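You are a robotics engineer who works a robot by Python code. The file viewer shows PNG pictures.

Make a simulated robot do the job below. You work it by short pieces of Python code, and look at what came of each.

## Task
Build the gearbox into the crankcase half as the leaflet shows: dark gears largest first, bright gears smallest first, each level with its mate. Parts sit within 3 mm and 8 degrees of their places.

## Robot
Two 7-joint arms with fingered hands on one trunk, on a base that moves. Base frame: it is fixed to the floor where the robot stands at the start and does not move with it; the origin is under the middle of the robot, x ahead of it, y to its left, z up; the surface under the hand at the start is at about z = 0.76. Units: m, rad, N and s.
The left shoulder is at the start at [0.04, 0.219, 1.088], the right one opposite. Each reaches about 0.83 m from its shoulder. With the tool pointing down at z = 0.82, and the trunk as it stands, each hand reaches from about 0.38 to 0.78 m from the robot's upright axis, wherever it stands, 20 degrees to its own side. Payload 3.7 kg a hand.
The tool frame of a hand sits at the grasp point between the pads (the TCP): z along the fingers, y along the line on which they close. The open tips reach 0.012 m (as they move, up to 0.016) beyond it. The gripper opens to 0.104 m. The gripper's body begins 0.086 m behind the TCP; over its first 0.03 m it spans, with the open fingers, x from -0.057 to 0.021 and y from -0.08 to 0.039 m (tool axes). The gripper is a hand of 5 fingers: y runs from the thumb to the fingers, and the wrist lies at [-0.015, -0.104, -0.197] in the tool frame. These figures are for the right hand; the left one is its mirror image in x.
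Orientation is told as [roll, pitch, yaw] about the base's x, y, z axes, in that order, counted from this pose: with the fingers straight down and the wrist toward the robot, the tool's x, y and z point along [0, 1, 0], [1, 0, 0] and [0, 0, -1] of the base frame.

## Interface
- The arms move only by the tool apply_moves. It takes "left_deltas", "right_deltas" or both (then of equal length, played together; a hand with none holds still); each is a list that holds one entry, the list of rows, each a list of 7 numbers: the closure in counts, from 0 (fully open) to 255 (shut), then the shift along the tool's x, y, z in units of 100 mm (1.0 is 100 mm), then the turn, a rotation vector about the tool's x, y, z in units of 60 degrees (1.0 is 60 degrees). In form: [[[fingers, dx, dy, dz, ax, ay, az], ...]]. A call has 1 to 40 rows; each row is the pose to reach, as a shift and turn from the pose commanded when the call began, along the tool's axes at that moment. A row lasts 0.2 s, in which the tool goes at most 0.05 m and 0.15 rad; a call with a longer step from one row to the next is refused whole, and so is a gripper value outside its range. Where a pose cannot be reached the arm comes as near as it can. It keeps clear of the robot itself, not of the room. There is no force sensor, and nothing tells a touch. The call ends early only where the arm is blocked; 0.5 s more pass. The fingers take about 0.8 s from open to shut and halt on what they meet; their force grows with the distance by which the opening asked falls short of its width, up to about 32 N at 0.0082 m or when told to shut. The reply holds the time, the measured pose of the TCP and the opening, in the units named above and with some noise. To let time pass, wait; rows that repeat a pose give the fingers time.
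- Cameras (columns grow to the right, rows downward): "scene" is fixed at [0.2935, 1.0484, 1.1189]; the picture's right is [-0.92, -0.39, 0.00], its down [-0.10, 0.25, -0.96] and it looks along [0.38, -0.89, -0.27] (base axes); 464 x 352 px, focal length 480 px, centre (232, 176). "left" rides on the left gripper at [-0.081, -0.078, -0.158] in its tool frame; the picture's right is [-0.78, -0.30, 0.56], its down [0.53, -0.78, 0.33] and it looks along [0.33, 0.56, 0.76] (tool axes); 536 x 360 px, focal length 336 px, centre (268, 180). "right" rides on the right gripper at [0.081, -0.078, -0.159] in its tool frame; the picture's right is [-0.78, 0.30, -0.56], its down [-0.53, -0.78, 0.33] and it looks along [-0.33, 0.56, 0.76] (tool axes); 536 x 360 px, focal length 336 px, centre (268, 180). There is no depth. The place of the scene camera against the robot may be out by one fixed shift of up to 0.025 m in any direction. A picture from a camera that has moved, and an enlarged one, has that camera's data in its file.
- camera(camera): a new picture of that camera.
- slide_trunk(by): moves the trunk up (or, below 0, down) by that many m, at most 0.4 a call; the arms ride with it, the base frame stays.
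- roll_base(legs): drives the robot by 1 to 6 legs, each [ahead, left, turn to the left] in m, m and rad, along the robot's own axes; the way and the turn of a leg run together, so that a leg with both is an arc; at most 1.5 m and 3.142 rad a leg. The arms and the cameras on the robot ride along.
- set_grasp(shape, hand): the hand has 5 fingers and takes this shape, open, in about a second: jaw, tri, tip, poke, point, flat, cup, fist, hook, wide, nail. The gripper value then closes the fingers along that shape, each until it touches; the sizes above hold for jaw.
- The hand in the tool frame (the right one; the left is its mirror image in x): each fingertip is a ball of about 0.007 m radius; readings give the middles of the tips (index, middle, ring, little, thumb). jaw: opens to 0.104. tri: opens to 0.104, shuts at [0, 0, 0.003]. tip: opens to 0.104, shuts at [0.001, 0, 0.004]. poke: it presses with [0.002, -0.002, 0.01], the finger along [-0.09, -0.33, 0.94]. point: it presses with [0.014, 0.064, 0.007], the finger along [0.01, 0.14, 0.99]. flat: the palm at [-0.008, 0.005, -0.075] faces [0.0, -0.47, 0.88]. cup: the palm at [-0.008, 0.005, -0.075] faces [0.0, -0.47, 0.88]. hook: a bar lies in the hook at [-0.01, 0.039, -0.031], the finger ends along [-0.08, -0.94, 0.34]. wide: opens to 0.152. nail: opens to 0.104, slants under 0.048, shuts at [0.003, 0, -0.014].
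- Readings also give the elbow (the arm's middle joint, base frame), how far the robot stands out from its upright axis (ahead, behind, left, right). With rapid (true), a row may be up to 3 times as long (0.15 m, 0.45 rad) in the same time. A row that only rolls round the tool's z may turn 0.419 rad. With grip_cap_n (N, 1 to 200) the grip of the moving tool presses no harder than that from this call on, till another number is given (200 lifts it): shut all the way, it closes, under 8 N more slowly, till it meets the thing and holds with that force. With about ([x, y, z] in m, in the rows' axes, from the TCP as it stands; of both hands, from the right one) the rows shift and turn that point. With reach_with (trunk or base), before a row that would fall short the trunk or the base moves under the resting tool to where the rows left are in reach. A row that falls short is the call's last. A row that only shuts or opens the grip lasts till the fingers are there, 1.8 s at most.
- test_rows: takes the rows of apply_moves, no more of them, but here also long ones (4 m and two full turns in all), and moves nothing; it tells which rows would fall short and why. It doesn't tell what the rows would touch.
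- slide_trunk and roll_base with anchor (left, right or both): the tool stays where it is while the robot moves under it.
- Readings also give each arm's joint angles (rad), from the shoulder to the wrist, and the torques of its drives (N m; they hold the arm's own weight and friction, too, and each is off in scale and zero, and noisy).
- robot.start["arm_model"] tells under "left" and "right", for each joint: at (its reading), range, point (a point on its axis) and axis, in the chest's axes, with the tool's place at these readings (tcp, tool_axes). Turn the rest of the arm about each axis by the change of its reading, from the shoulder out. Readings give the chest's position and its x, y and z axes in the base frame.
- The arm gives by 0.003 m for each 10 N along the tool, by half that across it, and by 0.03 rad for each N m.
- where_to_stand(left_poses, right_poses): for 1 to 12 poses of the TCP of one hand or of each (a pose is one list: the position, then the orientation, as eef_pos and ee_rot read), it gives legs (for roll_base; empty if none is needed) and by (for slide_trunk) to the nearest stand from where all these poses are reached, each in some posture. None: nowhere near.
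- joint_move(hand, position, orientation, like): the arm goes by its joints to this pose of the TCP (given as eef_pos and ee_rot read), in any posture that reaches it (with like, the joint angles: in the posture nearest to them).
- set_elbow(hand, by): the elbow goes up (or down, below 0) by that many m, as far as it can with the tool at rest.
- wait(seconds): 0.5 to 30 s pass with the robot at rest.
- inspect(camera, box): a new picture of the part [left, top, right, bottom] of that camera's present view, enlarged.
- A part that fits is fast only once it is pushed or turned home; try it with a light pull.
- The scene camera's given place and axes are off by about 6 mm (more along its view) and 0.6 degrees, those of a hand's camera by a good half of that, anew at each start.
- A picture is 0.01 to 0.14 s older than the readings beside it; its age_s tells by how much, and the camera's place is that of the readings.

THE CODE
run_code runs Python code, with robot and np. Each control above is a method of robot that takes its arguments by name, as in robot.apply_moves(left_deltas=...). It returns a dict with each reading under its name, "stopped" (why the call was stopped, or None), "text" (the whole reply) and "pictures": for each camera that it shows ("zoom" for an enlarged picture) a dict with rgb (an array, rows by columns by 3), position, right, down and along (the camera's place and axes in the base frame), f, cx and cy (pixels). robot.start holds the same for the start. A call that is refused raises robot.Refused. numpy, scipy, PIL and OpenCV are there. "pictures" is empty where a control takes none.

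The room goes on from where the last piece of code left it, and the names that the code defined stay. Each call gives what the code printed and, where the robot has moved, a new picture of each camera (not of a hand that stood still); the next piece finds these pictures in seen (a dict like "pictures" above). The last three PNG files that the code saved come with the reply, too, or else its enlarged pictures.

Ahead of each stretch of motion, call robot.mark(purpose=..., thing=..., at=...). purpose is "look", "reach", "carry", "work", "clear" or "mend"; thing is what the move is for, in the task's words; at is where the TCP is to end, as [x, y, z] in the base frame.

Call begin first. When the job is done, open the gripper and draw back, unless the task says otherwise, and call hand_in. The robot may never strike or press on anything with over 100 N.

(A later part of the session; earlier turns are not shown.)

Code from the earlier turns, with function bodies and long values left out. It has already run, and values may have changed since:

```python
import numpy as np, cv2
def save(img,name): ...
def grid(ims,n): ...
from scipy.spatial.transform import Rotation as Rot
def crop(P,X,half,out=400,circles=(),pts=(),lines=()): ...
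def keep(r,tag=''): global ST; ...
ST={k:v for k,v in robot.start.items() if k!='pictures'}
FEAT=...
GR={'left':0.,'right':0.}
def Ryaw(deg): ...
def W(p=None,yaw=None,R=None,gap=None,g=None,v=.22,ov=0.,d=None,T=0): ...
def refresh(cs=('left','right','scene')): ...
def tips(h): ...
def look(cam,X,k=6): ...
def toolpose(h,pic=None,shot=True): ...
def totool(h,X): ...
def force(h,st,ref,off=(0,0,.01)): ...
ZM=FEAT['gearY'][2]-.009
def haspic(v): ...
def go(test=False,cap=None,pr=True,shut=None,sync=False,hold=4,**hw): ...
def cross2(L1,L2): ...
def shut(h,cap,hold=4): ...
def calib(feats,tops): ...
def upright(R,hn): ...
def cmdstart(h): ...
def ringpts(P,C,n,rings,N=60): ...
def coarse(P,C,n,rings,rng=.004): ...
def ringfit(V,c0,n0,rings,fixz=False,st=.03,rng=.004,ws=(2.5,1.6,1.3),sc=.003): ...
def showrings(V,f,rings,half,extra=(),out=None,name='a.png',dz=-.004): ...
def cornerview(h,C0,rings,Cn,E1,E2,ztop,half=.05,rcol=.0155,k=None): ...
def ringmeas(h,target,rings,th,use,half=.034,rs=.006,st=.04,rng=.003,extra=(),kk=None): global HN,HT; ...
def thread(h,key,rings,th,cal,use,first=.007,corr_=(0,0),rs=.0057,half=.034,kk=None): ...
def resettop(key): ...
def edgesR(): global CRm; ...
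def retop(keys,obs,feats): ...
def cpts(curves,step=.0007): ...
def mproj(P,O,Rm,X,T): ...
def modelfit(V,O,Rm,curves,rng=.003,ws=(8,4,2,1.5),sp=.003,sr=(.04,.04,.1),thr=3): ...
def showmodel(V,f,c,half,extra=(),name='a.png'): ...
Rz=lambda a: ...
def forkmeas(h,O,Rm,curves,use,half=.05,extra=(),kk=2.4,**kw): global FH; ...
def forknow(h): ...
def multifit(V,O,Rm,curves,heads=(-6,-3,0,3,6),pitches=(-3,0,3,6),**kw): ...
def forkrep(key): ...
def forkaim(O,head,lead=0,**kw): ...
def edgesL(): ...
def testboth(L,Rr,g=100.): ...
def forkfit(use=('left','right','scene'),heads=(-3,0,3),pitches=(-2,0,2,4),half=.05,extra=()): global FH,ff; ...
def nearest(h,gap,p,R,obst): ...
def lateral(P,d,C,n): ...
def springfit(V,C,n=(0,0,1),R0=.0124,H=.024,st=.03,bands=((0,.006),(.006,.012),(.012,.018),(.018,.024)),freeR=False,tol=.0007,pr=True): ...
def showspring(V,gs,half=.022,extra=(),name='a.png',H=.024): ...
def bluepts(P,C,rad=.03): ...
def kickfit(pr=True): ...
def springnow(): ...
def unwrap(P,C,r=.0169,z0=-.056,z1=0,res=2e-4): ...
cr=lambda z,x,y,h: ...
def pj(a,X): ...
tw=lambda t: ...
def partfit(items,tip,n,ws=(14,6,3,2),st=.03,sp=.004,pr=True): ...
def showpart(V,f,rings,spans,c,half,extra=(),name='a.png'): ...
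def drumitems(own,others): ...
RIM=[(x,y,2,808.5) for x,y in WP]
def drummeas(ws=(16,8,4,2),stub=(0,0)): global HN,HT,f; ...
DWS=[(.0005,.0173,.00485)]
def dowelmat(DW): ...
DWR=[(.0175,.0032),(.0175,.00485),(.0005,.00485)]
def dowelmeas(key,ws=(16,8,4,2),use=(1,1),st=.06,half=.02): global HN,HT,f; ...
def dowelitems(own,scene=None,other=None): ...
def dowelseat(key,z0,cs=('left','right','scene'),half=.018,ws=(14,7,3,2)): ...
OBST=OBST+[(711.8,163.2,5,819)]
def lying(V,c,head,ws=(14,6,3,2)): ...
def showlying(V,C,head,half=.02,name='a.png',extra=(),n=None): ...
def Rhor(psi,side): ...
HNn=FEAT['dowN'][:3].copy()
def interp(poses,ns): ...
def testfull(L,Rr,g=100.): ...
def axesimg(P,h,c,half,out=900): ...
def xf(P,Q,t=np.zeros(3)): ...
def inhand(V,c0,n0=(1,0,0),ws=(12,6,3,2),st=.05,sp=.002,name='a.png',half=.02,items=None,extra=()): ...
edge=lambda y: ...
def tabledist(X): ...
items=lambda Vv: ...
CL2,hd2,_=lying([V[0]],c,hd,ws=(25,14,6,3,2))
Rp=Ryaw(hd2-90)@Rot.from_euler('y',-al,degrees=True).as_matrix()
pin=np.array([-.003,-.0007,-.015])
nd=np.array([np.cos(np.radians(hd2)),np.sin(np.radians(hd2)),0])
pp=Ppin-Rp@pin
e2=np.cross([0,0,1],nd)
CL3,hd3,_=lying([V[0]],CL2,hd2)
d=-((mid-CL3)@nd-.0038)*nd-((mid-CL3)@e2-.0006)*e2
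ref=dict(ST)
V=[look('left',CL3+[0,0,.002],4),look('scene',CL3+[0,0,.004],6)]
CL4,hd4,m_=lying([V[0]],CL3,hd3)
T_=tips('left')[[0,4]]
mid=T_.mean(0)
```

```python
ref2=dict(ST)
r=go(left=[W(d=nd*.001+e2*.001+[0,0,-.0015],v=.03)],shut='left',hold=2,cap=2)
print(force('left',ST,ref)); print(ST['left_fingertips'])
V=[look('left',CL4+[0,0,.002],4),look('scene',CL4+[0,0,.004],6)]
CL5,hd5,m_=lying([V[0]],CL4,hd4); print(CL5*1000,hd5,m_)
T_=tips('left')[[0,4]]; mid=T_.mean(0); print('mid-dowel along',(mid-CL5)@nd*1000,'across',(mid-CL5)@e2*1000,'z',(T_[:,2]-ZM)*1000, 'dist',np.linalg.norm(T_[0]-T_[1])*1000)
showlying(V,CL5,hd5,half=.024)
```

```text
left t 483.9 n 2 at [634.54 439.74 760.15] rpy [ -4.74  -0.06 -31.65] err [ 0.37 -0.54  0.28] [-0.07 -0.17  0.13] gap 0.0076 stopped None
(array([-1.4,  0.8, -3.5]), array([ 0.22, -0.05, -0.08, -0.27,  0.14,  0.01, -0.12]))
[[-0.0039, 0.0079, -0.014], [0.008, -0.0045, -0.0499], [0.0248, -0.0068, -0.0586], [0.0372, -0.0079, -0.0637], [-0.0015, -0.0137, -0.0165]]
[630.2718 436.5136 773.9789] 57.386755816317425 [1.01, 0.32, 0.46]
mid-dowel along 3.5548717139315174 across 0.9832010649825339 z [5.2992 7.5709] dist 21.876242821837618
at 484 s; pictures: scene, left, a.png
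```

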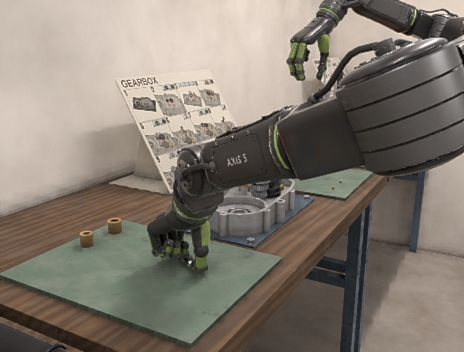

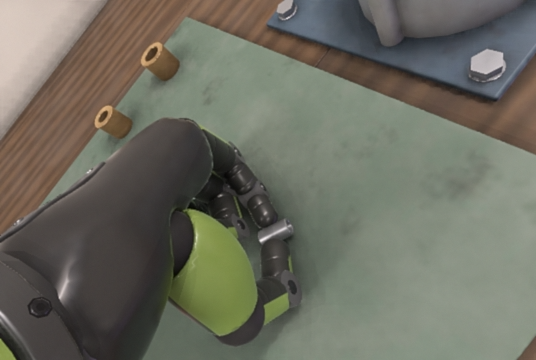

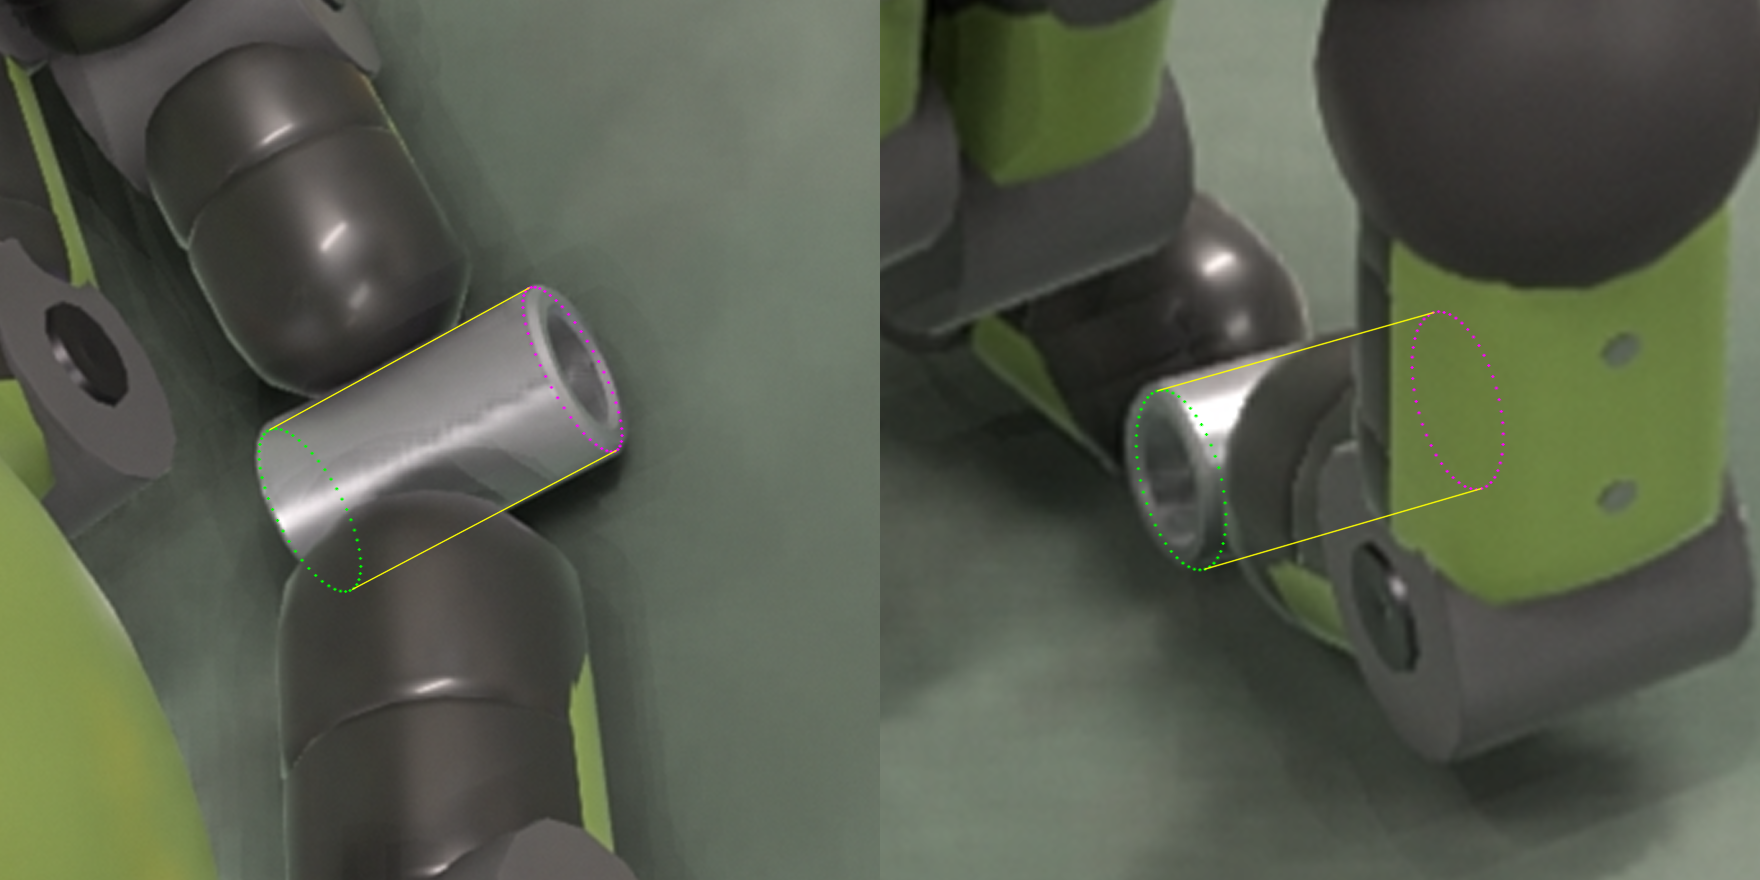

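```python
p,R=toolpose('left'); nd5=np.array([np.cos(np.radians(hd5)),np.sin(np.radians(hd5)),0])
c_=R.T@(CL5-nd5*.009-p); n_=R.T@nd5; print(c_*1000,n_)
nexp=n_+[0,.04,0]; nexp/=np.linalg.norm(nexp)
Rs_=Rhor(20,1)@Rot.from_euler('y',-8.5,degrees=True).as_matrix()
# roll about tool z so that the dowel has no sideways lean
Rs_=Rs_@Rot.from_euler('z',-np.arctan2(nexp[1],nexp[0])).as_matrix(); print('dowel axis',Rs_@nexp)
ps=np.array([.596,.436,ZM+.004])-Rs_@c_
wl=[W(p+[0,0,.03],v=.07),W(ps+[0,0,.05],R=Rs_,ov=.3),W(ps,v=.10,ov=.5)]
pl=go(test=True,left=wl)
for a,b,g in pl['left'][1][::2]+pl['left'][1][-1:]:
    cam=a+b@[-.081,-.078,-.158]; print(np.round(a*1000),'cam',np.round(cam*1000),'edge',round(edge(cam[1])*1000),'dowel',np.round((a+b@c_)*1000))
```

```text
[-15.0819  -2.0793 -12.6309] [ 0.9964  0.0169 -0.0827]
dowel axis [0.0617 0.0225 0.9978]
23 rows every row is in reach
[635. 440. 767.] cam [533. 423. 931.] edge 488 dowel [625. 429. 781.]
[634. 440. 790.] cam [532. 423. 953.] edge 488 dowel [625. 429. 803.]
[633. 440. 793.] cam [520. 418. 948.] edge 487 dowel [623. 429. 805.]
[631. 440. 797.] cam [498. 410. 936.] edge 486 dowel [618. 428. 808.]
[627. 440. 804.] cam [472. 404. 914.] edge 485 dowel [613. 428. 810.]
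[624. 440. 811.] cam [449. 403. 885.] edge 485 dowel [608. 428. 813.]
[620. 440. 818.] cam [432. 409. 853.] edge 486 dowel [603. 430. 815.]
[616. 440. 825.] cam [423. 421. 822.] edge 487 dowel [600. 432. 818.]
[613. 440. 831.] cam [422. 434. 797.] edge 489 dowel [598. 434. 820.]
[611. 440. 835.] cam [425. 446. 781.] edge 490 dowel [596. 435. 822.]
[610. 440. 813.] cam [427. 451. 752.] edge 491 dowel [596. 436. 800.]
[610. 440. 786.] cam [427. 451. 725.] edge 491 dowel [596. 436. 773.]
[610. 440. 786.] cam [427. 451. 725.] edge 491 dowel [596. 436. 773.]
at 484 s; pictures: scene
```

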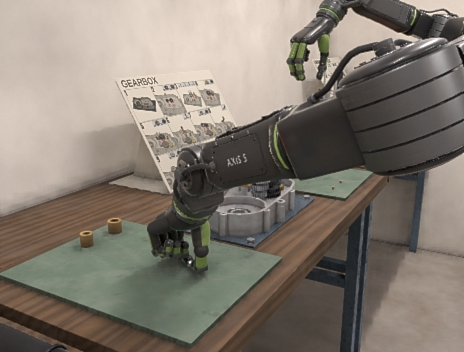

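```python
robot.mark(purpose="mend",thing="second dowel",at=[float(x) for x in np.round(ps,4)])
r=go(left=wl,cap=1.5)
p,R=toolpose('left'); c=p+R@c_; print(c*1000,R@n_, ST['left_fingertips'])
V=[look('left',c+[0,0,.006],5),look('scene',c+[0,0,.006],6)]
T_=tips('left')[[0,4]]; print('dist',np.linalg.norm(T_[0]-T_[1])*1000)
showpart(V,dict(C=c,n=R@n_),DWR,DWS,c+[0,0,.006],.03,extra=[(np.r_[c[:2],ZM],.00485)])
```

```text
left t 489.0 n 23 at [610.33 437.55 782.17] rpy [ 81.17  -3.34 -69.42] err [ 0.07 -2.35 -4.1 ] [-0.21  0.25  0.08] gap 0.0067 stopped None
[596.0161 433.5842 769.1061] [0.0521 0.0636 0.9966] [[-0.0039, 0.0079, -0.014], [0.0079, -0.0039, -0.0518], [0.0251, -0.006, -0.0593], [0.0365, -0.0078, -0.0645], [-0.0015, -0.0137, -0.0165]]
dist 21.876242821837597
at 489 s; pictures: scene, left, a.png
```

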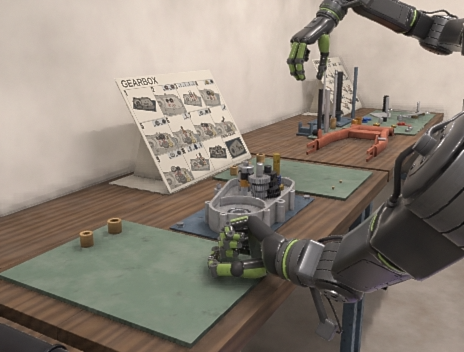

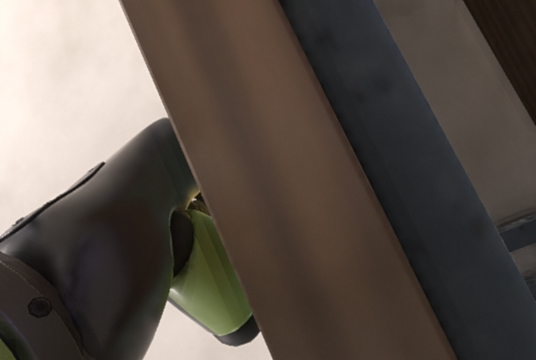

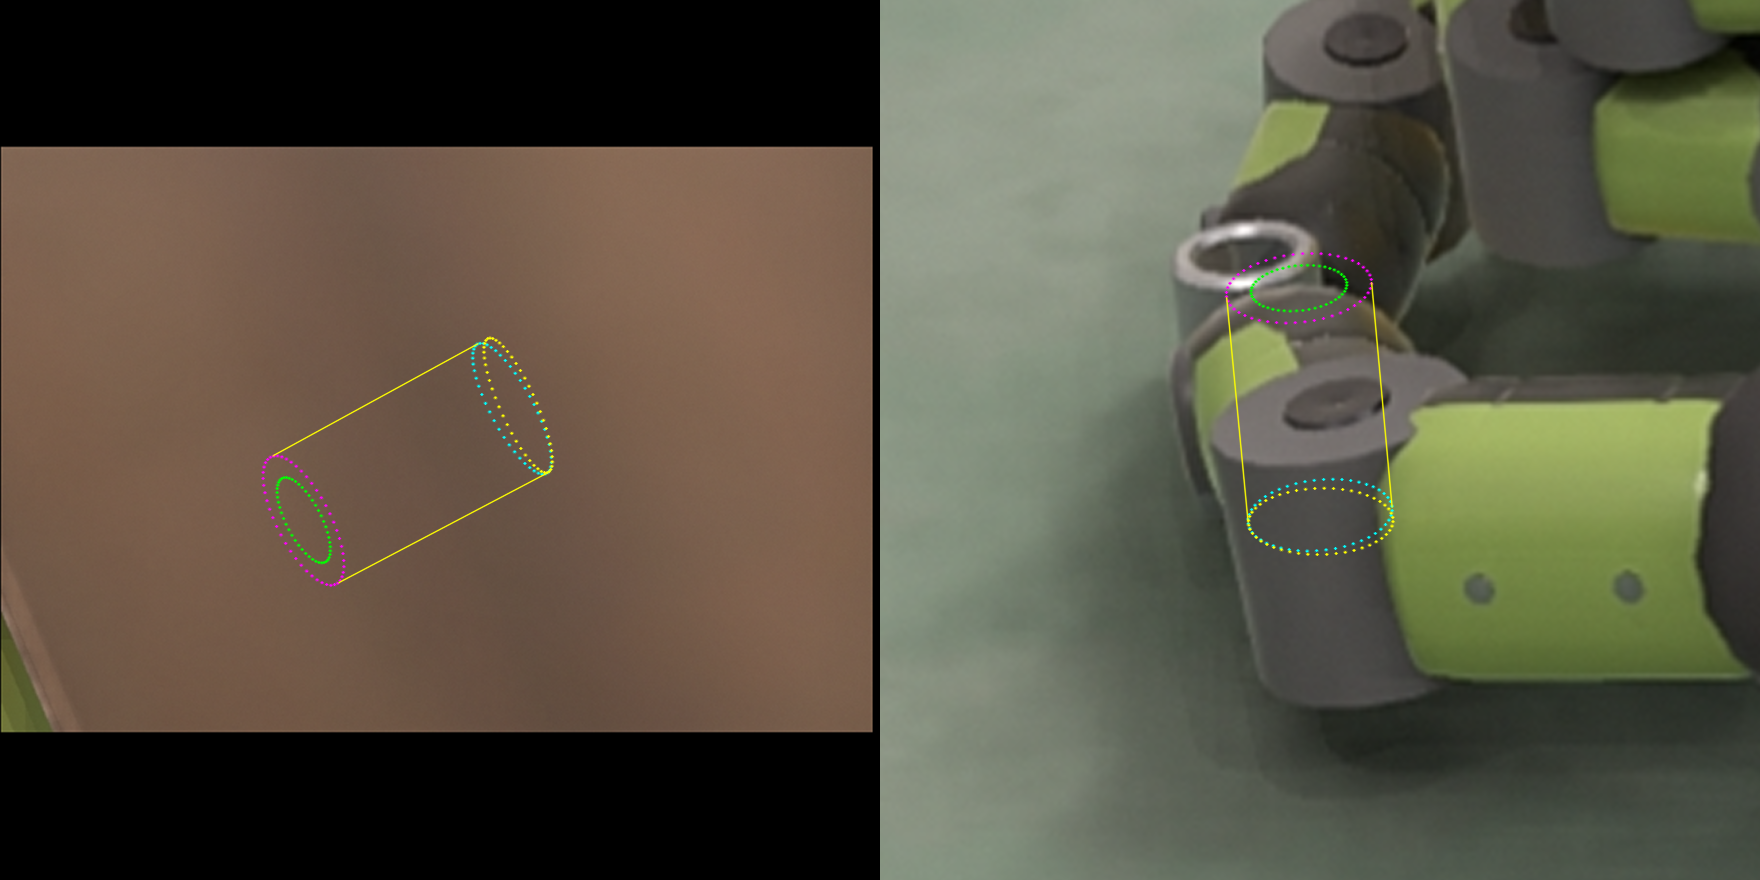

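```python
ref=dict(ST)
r=go(left=[W(d=[0,0,-.0028],v=.02),W(g=255.,T=.4),W(g=185.,T=.8)])
print(force('left',ST,ref), ST['left_fingertips'])
Pq=look('scene',c+[0,0,.006],6)
showpart([Pq],dict(C=c,n=np.array([0,0,1.])),DWR,DWS,c+[0,0,.006],.03)
```

```text
left t 491.4 n 8 at [610.   437.62 782.13] rpy [ 81.17  -3.23 -69.3 ] err [-0.34  0.07  2.76] [0.1  0.04 0.12] gap 0.0292 stopped None
(array([-1.5,  0.1,  0.8]), array([ 0.09,  0.07,  0.02,  0.09,  0.02, -0.01,  0.05])) [[-0.0025, 0.0216, -0.0135], [0.0082, -0.0037, -0.0483], [0.0253, -0.0072, -0.0559], [0.036, -0.0078, -0.0623], [-0.0011, -0.0233, -0.015]]
at 491 s; pictures: scene, left, a.png
```

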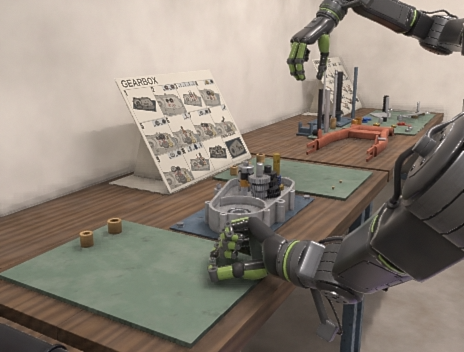

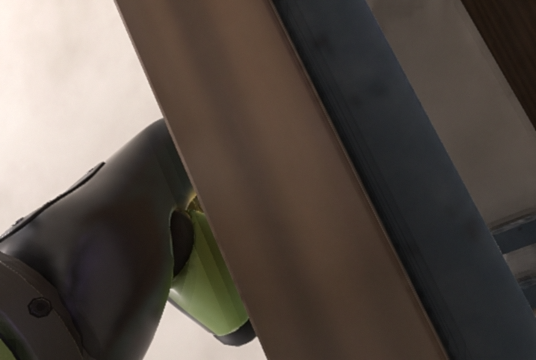

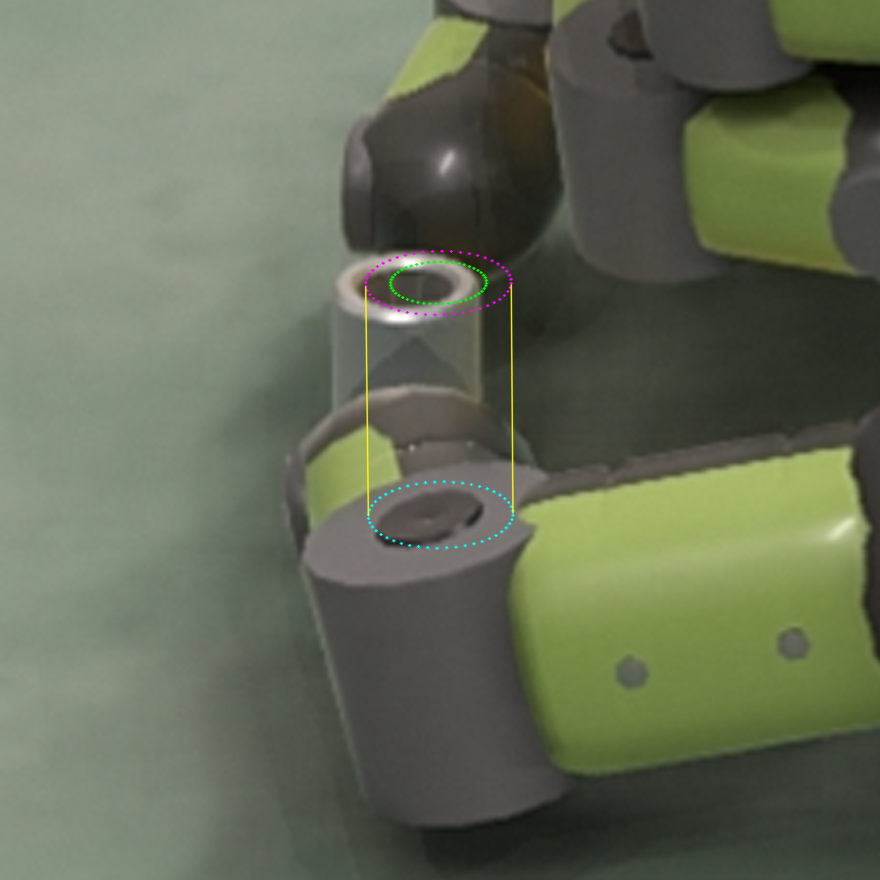

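```python
ct=np.array([c[0]+.002,c[1]+.001,ZM+.0177])
f_=ringfit([Pq],ct,(0,0,1),[(.0033,0,None),(.00485,-.0002,None)],fixz=True); print(f_)
D2=np.r_[f_['C'][:2],ZM]
p,R=toolpose('left')
tg=np.array([D2[0]-.003,D2[1]-.001,.826])
robot.mark(purpose="mend",thing="second dowel",at=[float(x) for x in np.round(tg,4)])
wl=[W(p+[0,0,.065],v=.12,g=150.),W(tg+[0,0,.004],R=Ryaw(8),ov=.25)]
pl=go(test=True,left=wl)
for a,b,g in pl['left'][1][:6]+pl['left'][1][6::3]:
    cam=a+b@[-.081,-.078,-.158]; print(np.round(a*1000),'cam',np.round(cam*1000),'edge',round(edge(cam[1])*1000),round(g))
r=go(left=wl)
r=keep(robot.set_grasp(shape='tri',hand='left'),'shape'); GR['left']=0.; refresh(('left','right'))
ct=D2+[0,0,.0175]
V=[look('left',ct-[0,0,.006],5),look('scene',ct-[0,0,.006],6)]
showpart(V,dict(C=D2,n=np.array([0,0,1.])),DWR,DWS,D2+[0,0,.009],.025)
```

```text
{'C': array([0.5975, 0.4356, 0.7868]), 'n': array([ 0.0173, -0.0206,  0.9996]), 'tilt': array([ 0.9912, -1.1817]), 'med': [(100, 0.21), (58, 0.31)]}
25 rows every row is in reach
[610. 438. 792.] cam [426. 448. 731.] edge 490 180
[610. 438. 813.] cam [426. 448. 752.] edge 490 169
[610. 438. 835.] cam [426. 448. 774.] edge 490 157
[610. 438. 847.] cam [426. 447. 787.] edge 490 150
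[610. 438. 847.] cam [424. 442. 790.] edge 490 150
[609. 437. 846.] cam [423. 435. 793.] edge 489 150
[609. 437. 846.] cam [421. 426. 798.] edge 488 150
[606. 437. 843.] cam [420. 388. 824.] edge 484 150
[603. 436. 840.] cam [431. 352. 866.] edge 480 150
[600. 436. 836.] cam [457. 330. 914.] edge 477 150
[597. 435. 833.] cam [491. 328. 955.] edge 477 150
[595. 435. 831.] cam [518. 338. 980.] edge 478 150
[594. 435. 830.] cam [528. 344. 988.] edge 479 150
left t 496.9 n 25 at [595.59 435.9  830.23] rpy [ 0.05 -0.02  7.72] err [1.13 1.31 0.23] [ 0.05 -0.01 -0.28] gap 0.0436 stopped None
at 498 s; pictures: scene, left, a.png
```

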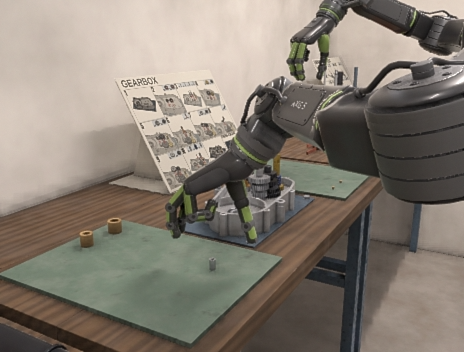

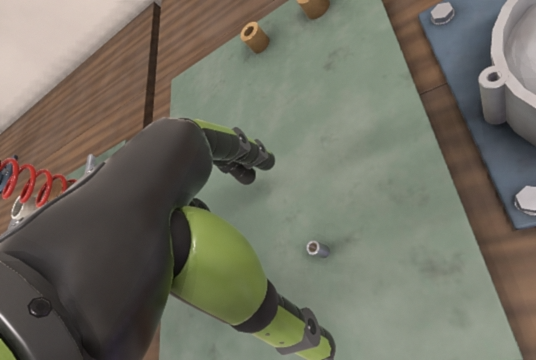

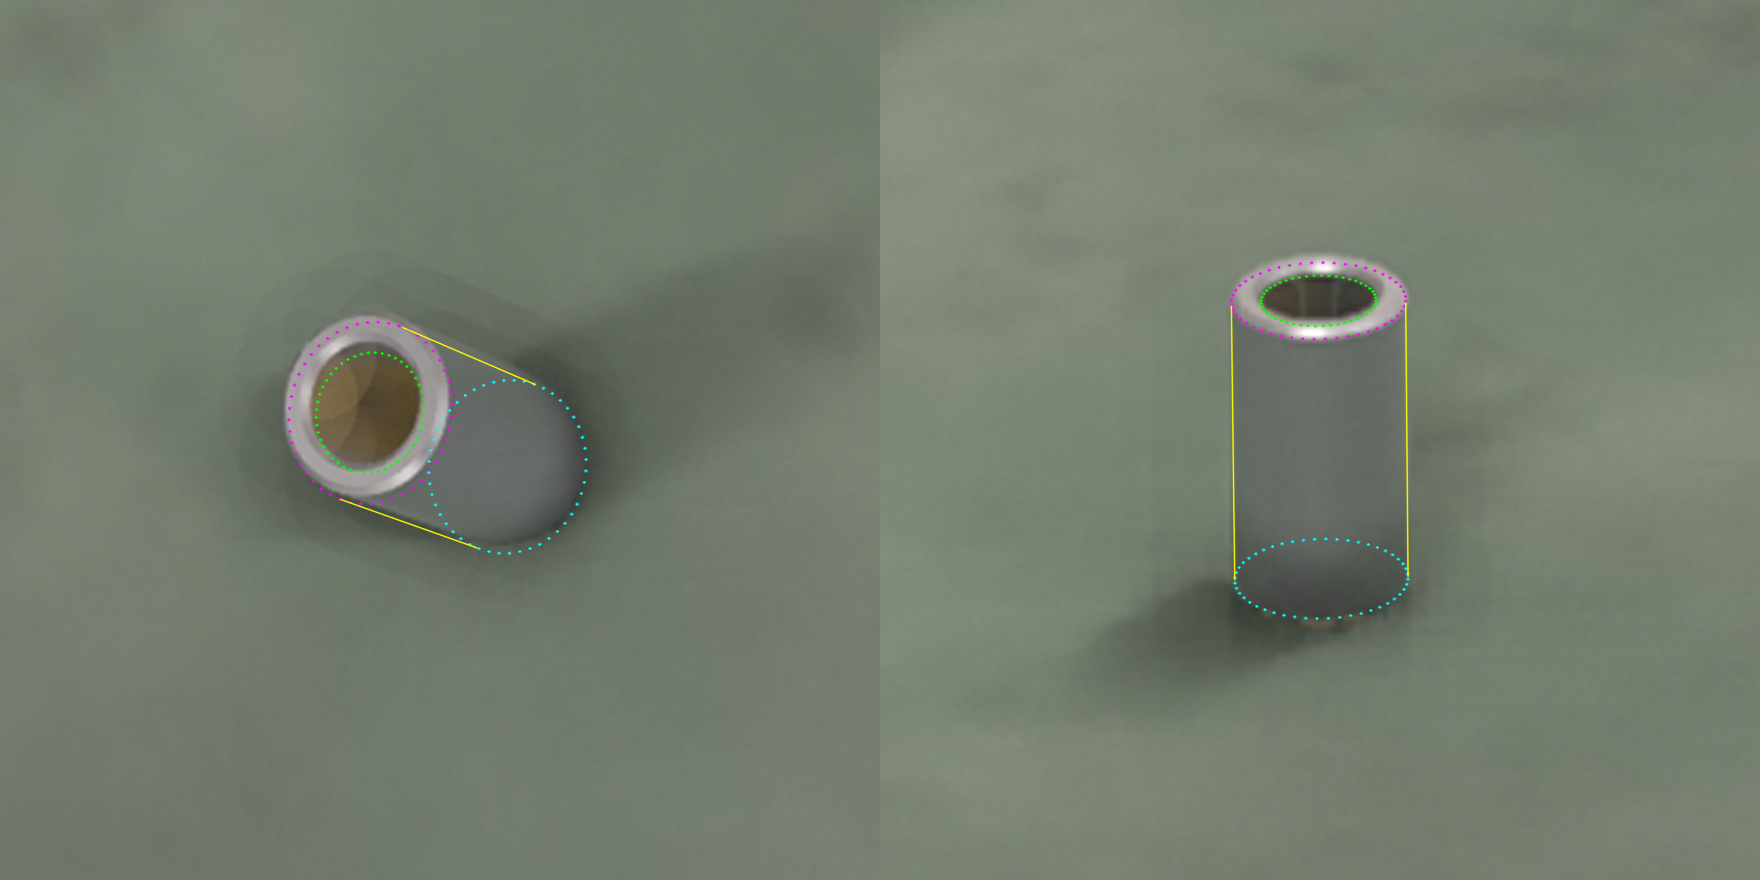

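```python
f_=ringfit([V[0]],D2+[0,0,.0177],(0,0,1),[(.0033,0,None),(.00485,-.0002,None)],fixz=True); print(f_)
D2h=np.r_[f_['C'][:2],ZM]
Rg=Ryaw(8); tg=np.r_[D2h[:2],.7858]-Rg@[0,.002,0]
robot.mark(purpose="mend",thing="second dowel",at=[float(x) for x in np.round(tg,4)])
r=go(left=[W(tg+[0,0,.022],R=Rg,gap=.021,v=.1),W(tg,v=.06,ov=.35)])
def standcheck(D):
    V=[look('left',D+[0,0,.012],5),look('scene',D+[0,0,.012],6)]
    f=ringfit([V[0]],D+[0,0,.0177],(0,0,1),[(.0033,0,None),(.00485,-.0002,None)],fixz=True)
    Dn=np.r_[f['C'][:2],ZM]; print('dowel',np.round(Dn*1000,2),'top in tool',np.round(totool('left',Dn+[0,0,.018])*1000,2),f['med'],np.round(f['tilt'],1))
    T_=tips('left')[[0,1,4]]; print(np.round(np.array(ST['left_fingertips'])[[0,1,4]]*1000,1),'dist',np.round(np.linalg.norm(T_[:,:2]-Dn[:2],axis=1)*1000,1))
    out=880
    ims=[crop(P,Dn+[0,0,.012],.026,out,[(Dn+[0,0,.0175],.00485,np.array([0,0,1.])),(Dn,.00485,np.array([0,0,1.]))]+[(t,.007,(P['position']-t)/np.linalg.norm(P['position']-t)) for t in T_]) for P in V]
    save(grid(ims,2),'a.png'); return Dn,V
D2h,V=standcheck(D2h)
```

```text
{'C': array([0.598 , 0.4356, 0.7868]), 'n': array([ 0.0036, -0.0021,  1.    ]), 'tilt': array([ 0.2051, -0.123 ]), 'med': [(94, 0.16), (95, 0.31)]}
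left t 499.7 n 6 at [594.59 432.46 783.27] rpy [ 0.09 -0.01  7.69] err [-1.4  -2.9  -2.53] [ 0.09  0.01 -0.31] gap 0.0237 stopped None
dowel [596.5  433.53 769.13] top in tool [ 0.81  2.04 -3.86] [(94, 0.16), (92, 0.2)] [ 1.5 -0.4]
[[ -8.7  18.1   4.2]
 [  8.7  17.8   4.3]
 [ -0.1 -20.4   3.4]] dist [18.7 17.6 22.5]
at 500 s; pictures: scene, left, a.png
```

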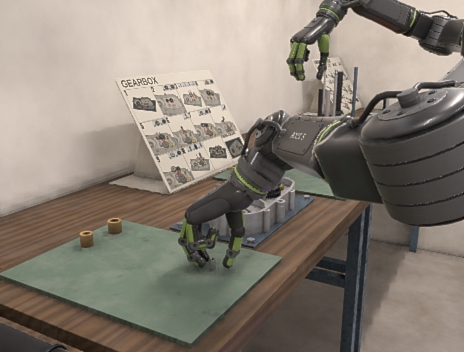

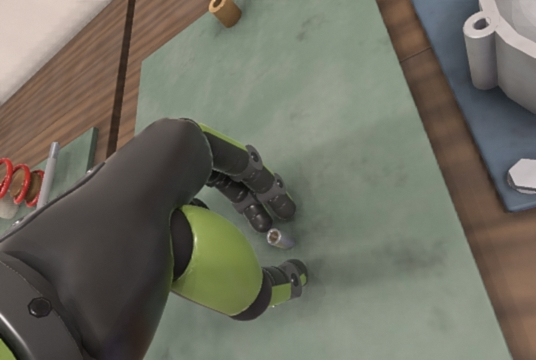

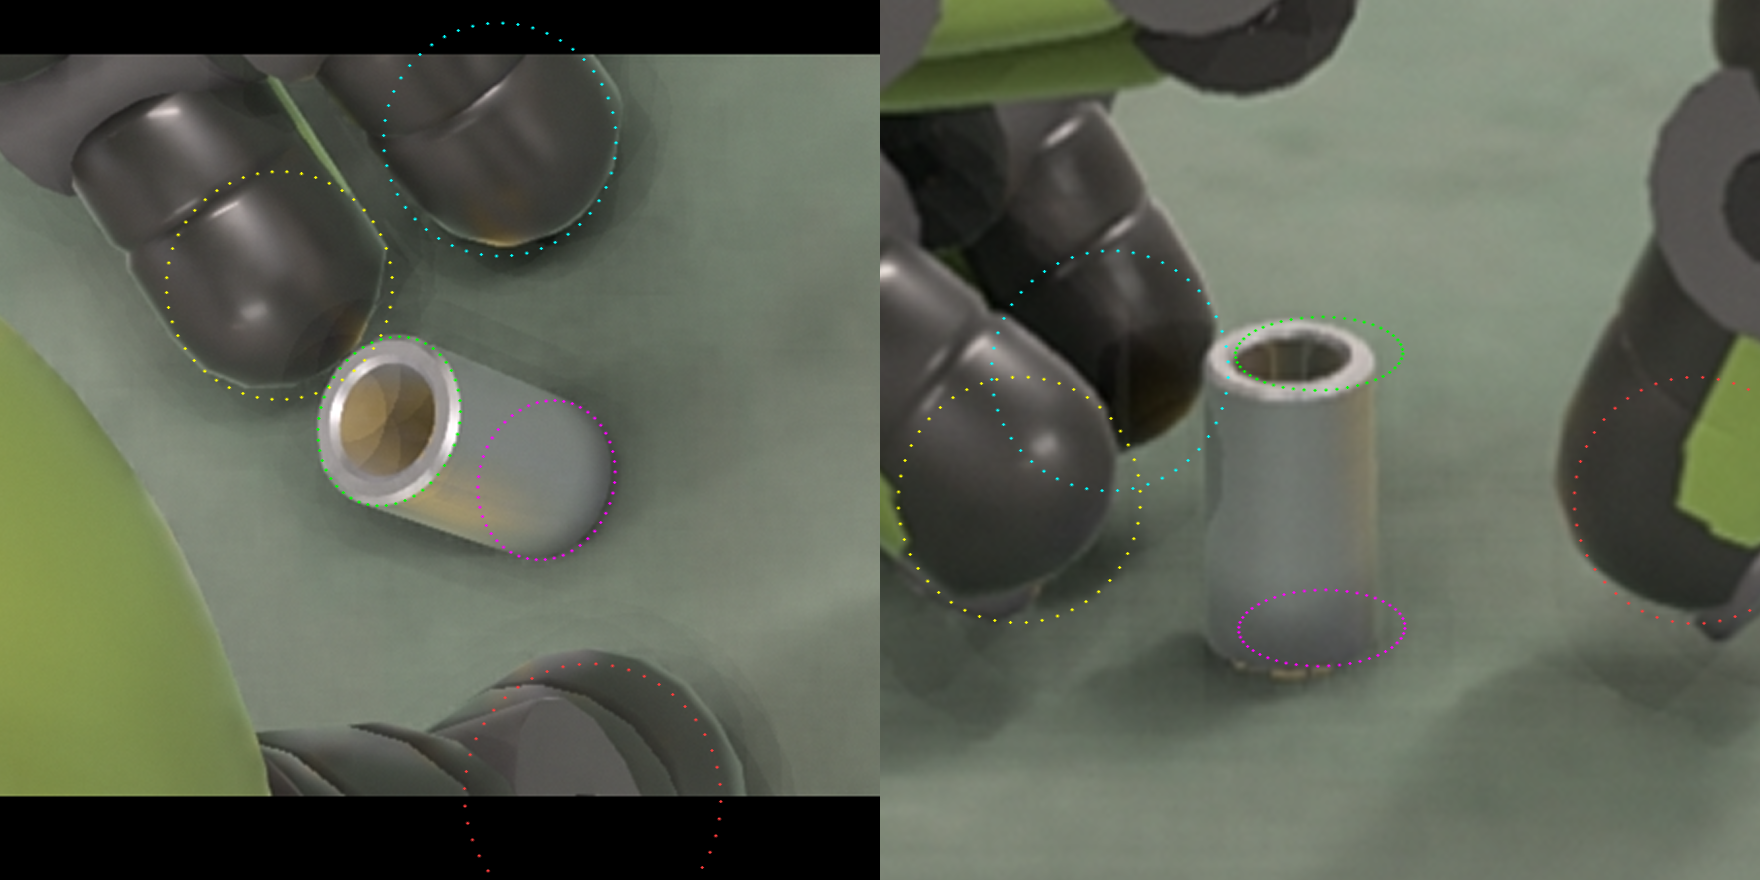

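```python
p,R=toolpose('left')
r=go(left=[W(d=R@[.0018,.001,0]+[0,0,.0003],gap=.011,v=.03)])
D2h,V=standcheck(D2h)
```

```text
left t 500.6 n 2 at [597.76 435.38 784.36] rpy [ 0.08 -0.02  7.73] err [2.42 1.   0.8 ] [-0.01 -0.01  0.04] gap 0.012 stopped None
dowel [598.63 434.9  769.13] top in tool [-0.59  0.8  -2.76] [(96, 0.2), (84, 0.24)] [ 1.  -0.8]
[[ -8.9  13.3   3.8]
 [  9.8  12.6   3.8]
 [ -0.7 -14.    2.6]] dist [15.  15.7 14.8]
at 501 s; pictures: scene, left, a.png
```

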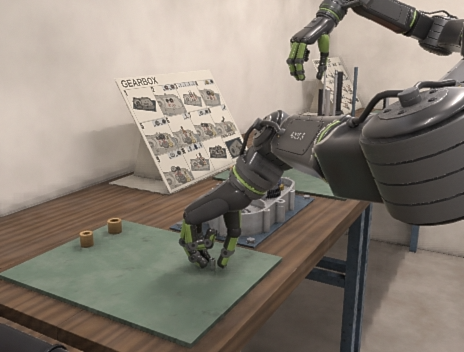

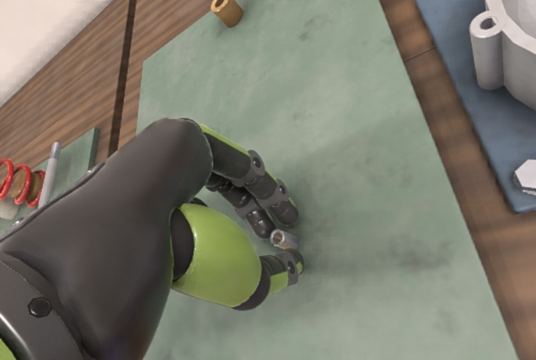

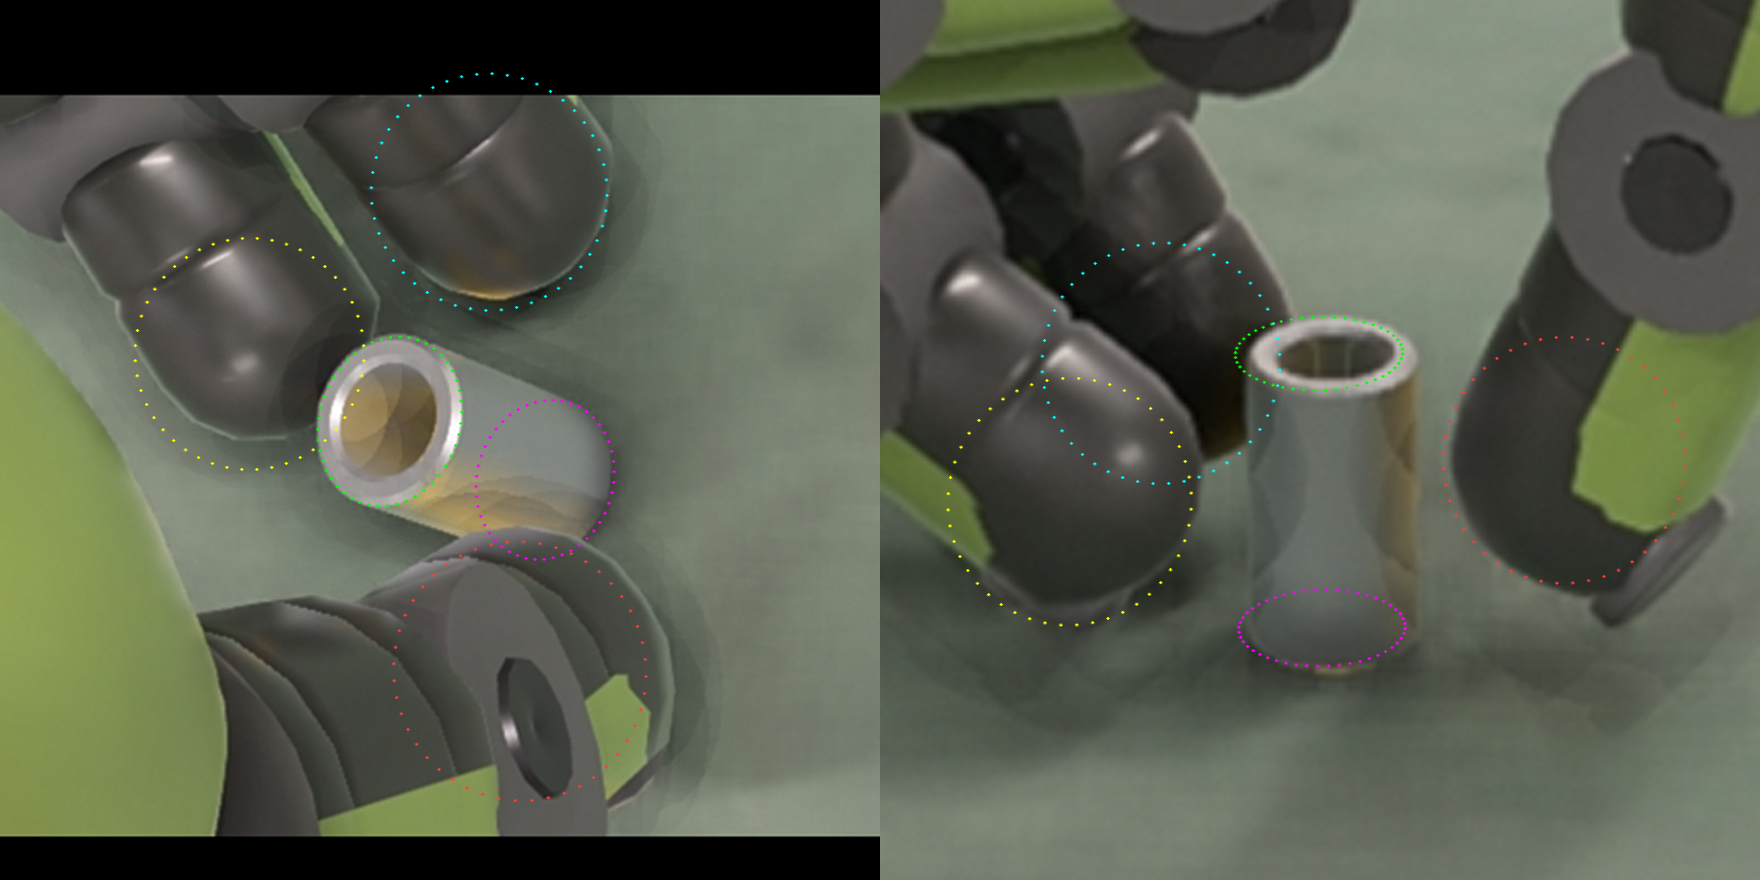

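```python
shut('left',3,hold=2)
D2g,V=standcheck(D2h)
```

```text
t 501.8 gap 0.0001 None
dowel [600.68 434.47 769.13] top in tool [-1.07  3.02 -2.9 ] [(92, 0.42), (81, 0.26)] [0.5 0.7]
[[-9.2  7.5  5.7]
 [ 9.   7.2  4.7]
 [-1.2 -7.2  3.4]] dist [ 9.3 10.9 10.2]
at 502 s; pictures: scene, left, a.png
```

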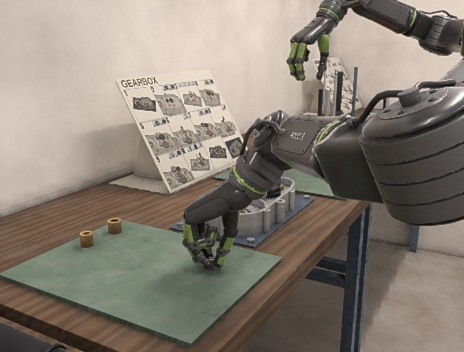

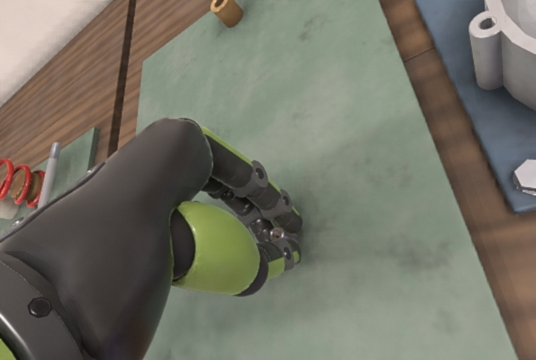

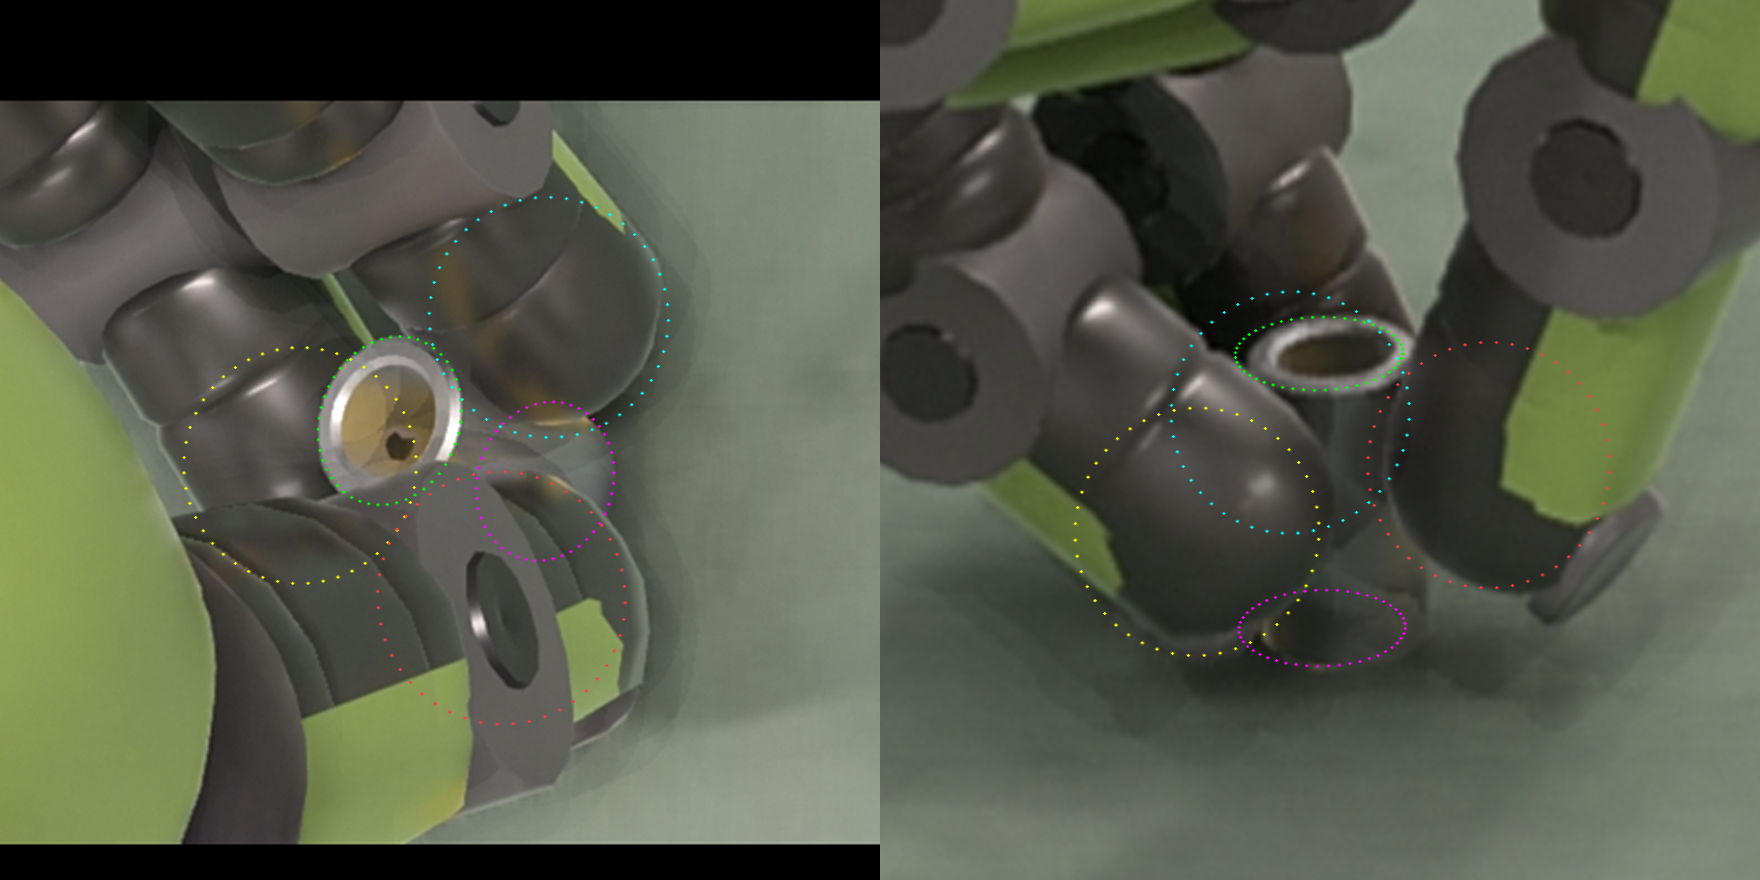

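```python
HN=np.array([0,.035,-1.]); HN/=np.linalg.norm(HN); HT=np.array([-.0008,.0033,-.0024])-HN*.018
print(HT, HNn, FEAT['dowN'][:3])
p,R=toolpose('left'); Rn=Ryaw(6); Rn=upright(Rn,HN); tg=HNn+[0,0,.009]-Rn@HT
robot.mark(purpose="carry",thing="second dowel",at=[float(x) for x in np.round(tg,4)])
wl=[W(p+[0,0,.065],v=.12),W(tg+[0,0,.018],R=Rn,ov=.35),W(tg,v=.05,ov=.4)]
pl=go(test=True,left=wl)
for a,b,g in pl['left'][1]:
    print(np.round((a+b@HT)*1000),nearest('left',1,a*1000,b,OBST+RIM)[0])
```

```text
[-0.0008  0.0027  0.0156] [0.5675 0.187  0.8085] [0.5675 0.187  0.8085]
13 rows every row is in reach
[600. 435. 778.] 189.8
[600. 435. 800.] 190.2
[600. 434. 822.] 190.9
[598. 419. 834.] 178.5
[595. 391. 834.] 150.8
[590. 354. 834.] 114.6
[584. 312. 835.] 75.5
[578. 270. 835.] 42.4
[573. 232. 835.] 32.1
[570. 203. 835.] 31.8
[568. 188. 832.] 27.1
[568. 187. 823.] 19.3
[568. 187. 817.] 13.9
at 502 s; pictures: scene
```

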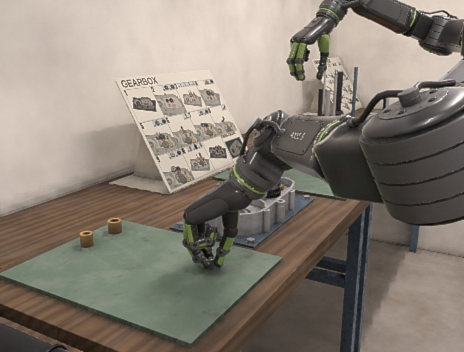

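```python
r=go(left=wl,cap=3)
print(ST['left_fingertips'])
p,R=toolpose('left'); c=p+R@HT
V=[look('left',c+[0,0,.003],5),look('right',c+[0,0,.003],6),look('scene',c+[0,0,.003],6)]
showpart(V,dict(C=c,n=R@HN),DWR,DWS,c+[0,0,.003],.024,extra=[(HNn,.0051)])
```

```text
left t 504.7 n 13 at [565.93 186.87 832.89] rpy [ 0.25 -2.04  6.31] err [ 1.71 -0.62 -0.05] [ 0.25 -0.    0.32] gap 0.0001 stopped None
[[-0.0092, 0.0075, 0.0057], [0.0083, 0.0073, 0.0039], [0.0257, -0.006, -0.06], [0.0356, -0.0068, -0.0661], [0.0003, -0.0083, 0.0026]]
at 505 s; pictures: scene, left, a.png
```

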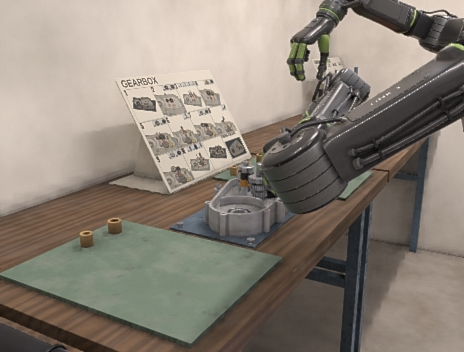

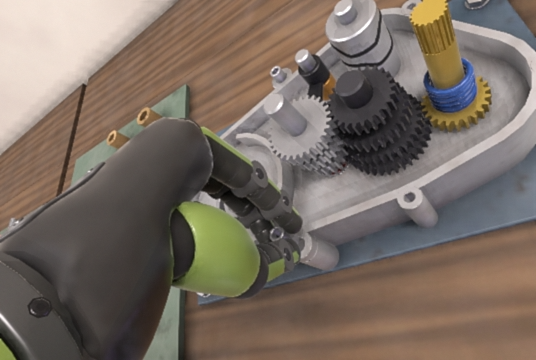

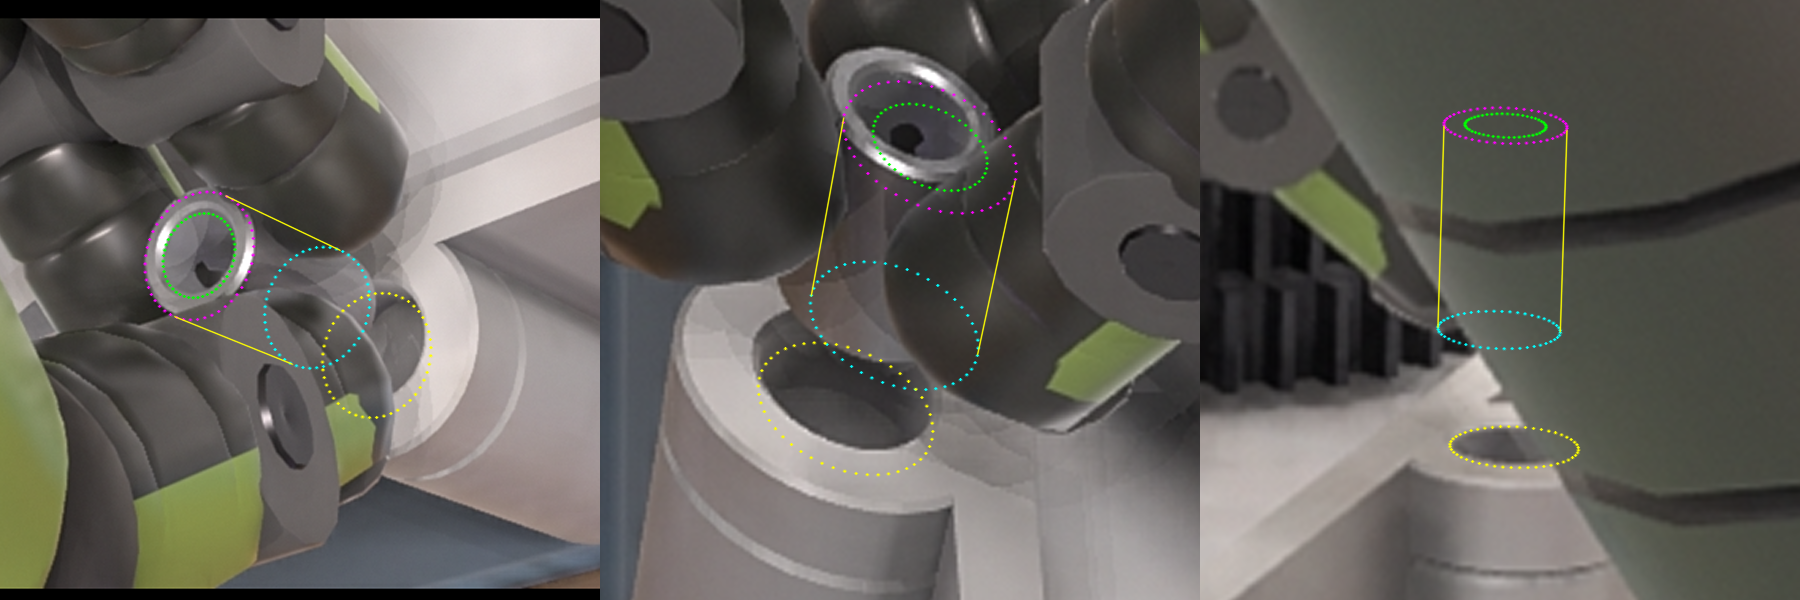

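```python
print(FEAT.keys())
r_=robot.camera(camera='right'); save(r_['pictures']['right']['rgb'],'a.png')
```

```text
dict_keys(['seatS', 'seatB', 'rodH', 'drumH', 'kickH', 'gearY', 'D1', 'B4', 'forkO', 'dowF', 'dowN', 'D4', 'forkB', 'brgS', 'brgB', 'crankO', 'crankI', 'b4', 'b5', 'b6', 'h1', 'brgBs', 'brgSs', 'B3', 'dowel1', 'D2', 'D3', 'B2', 'gY2', 'gY3', 'tOut', 'tIn', 'tRod'])
at 505 s; pictures: a.png
```

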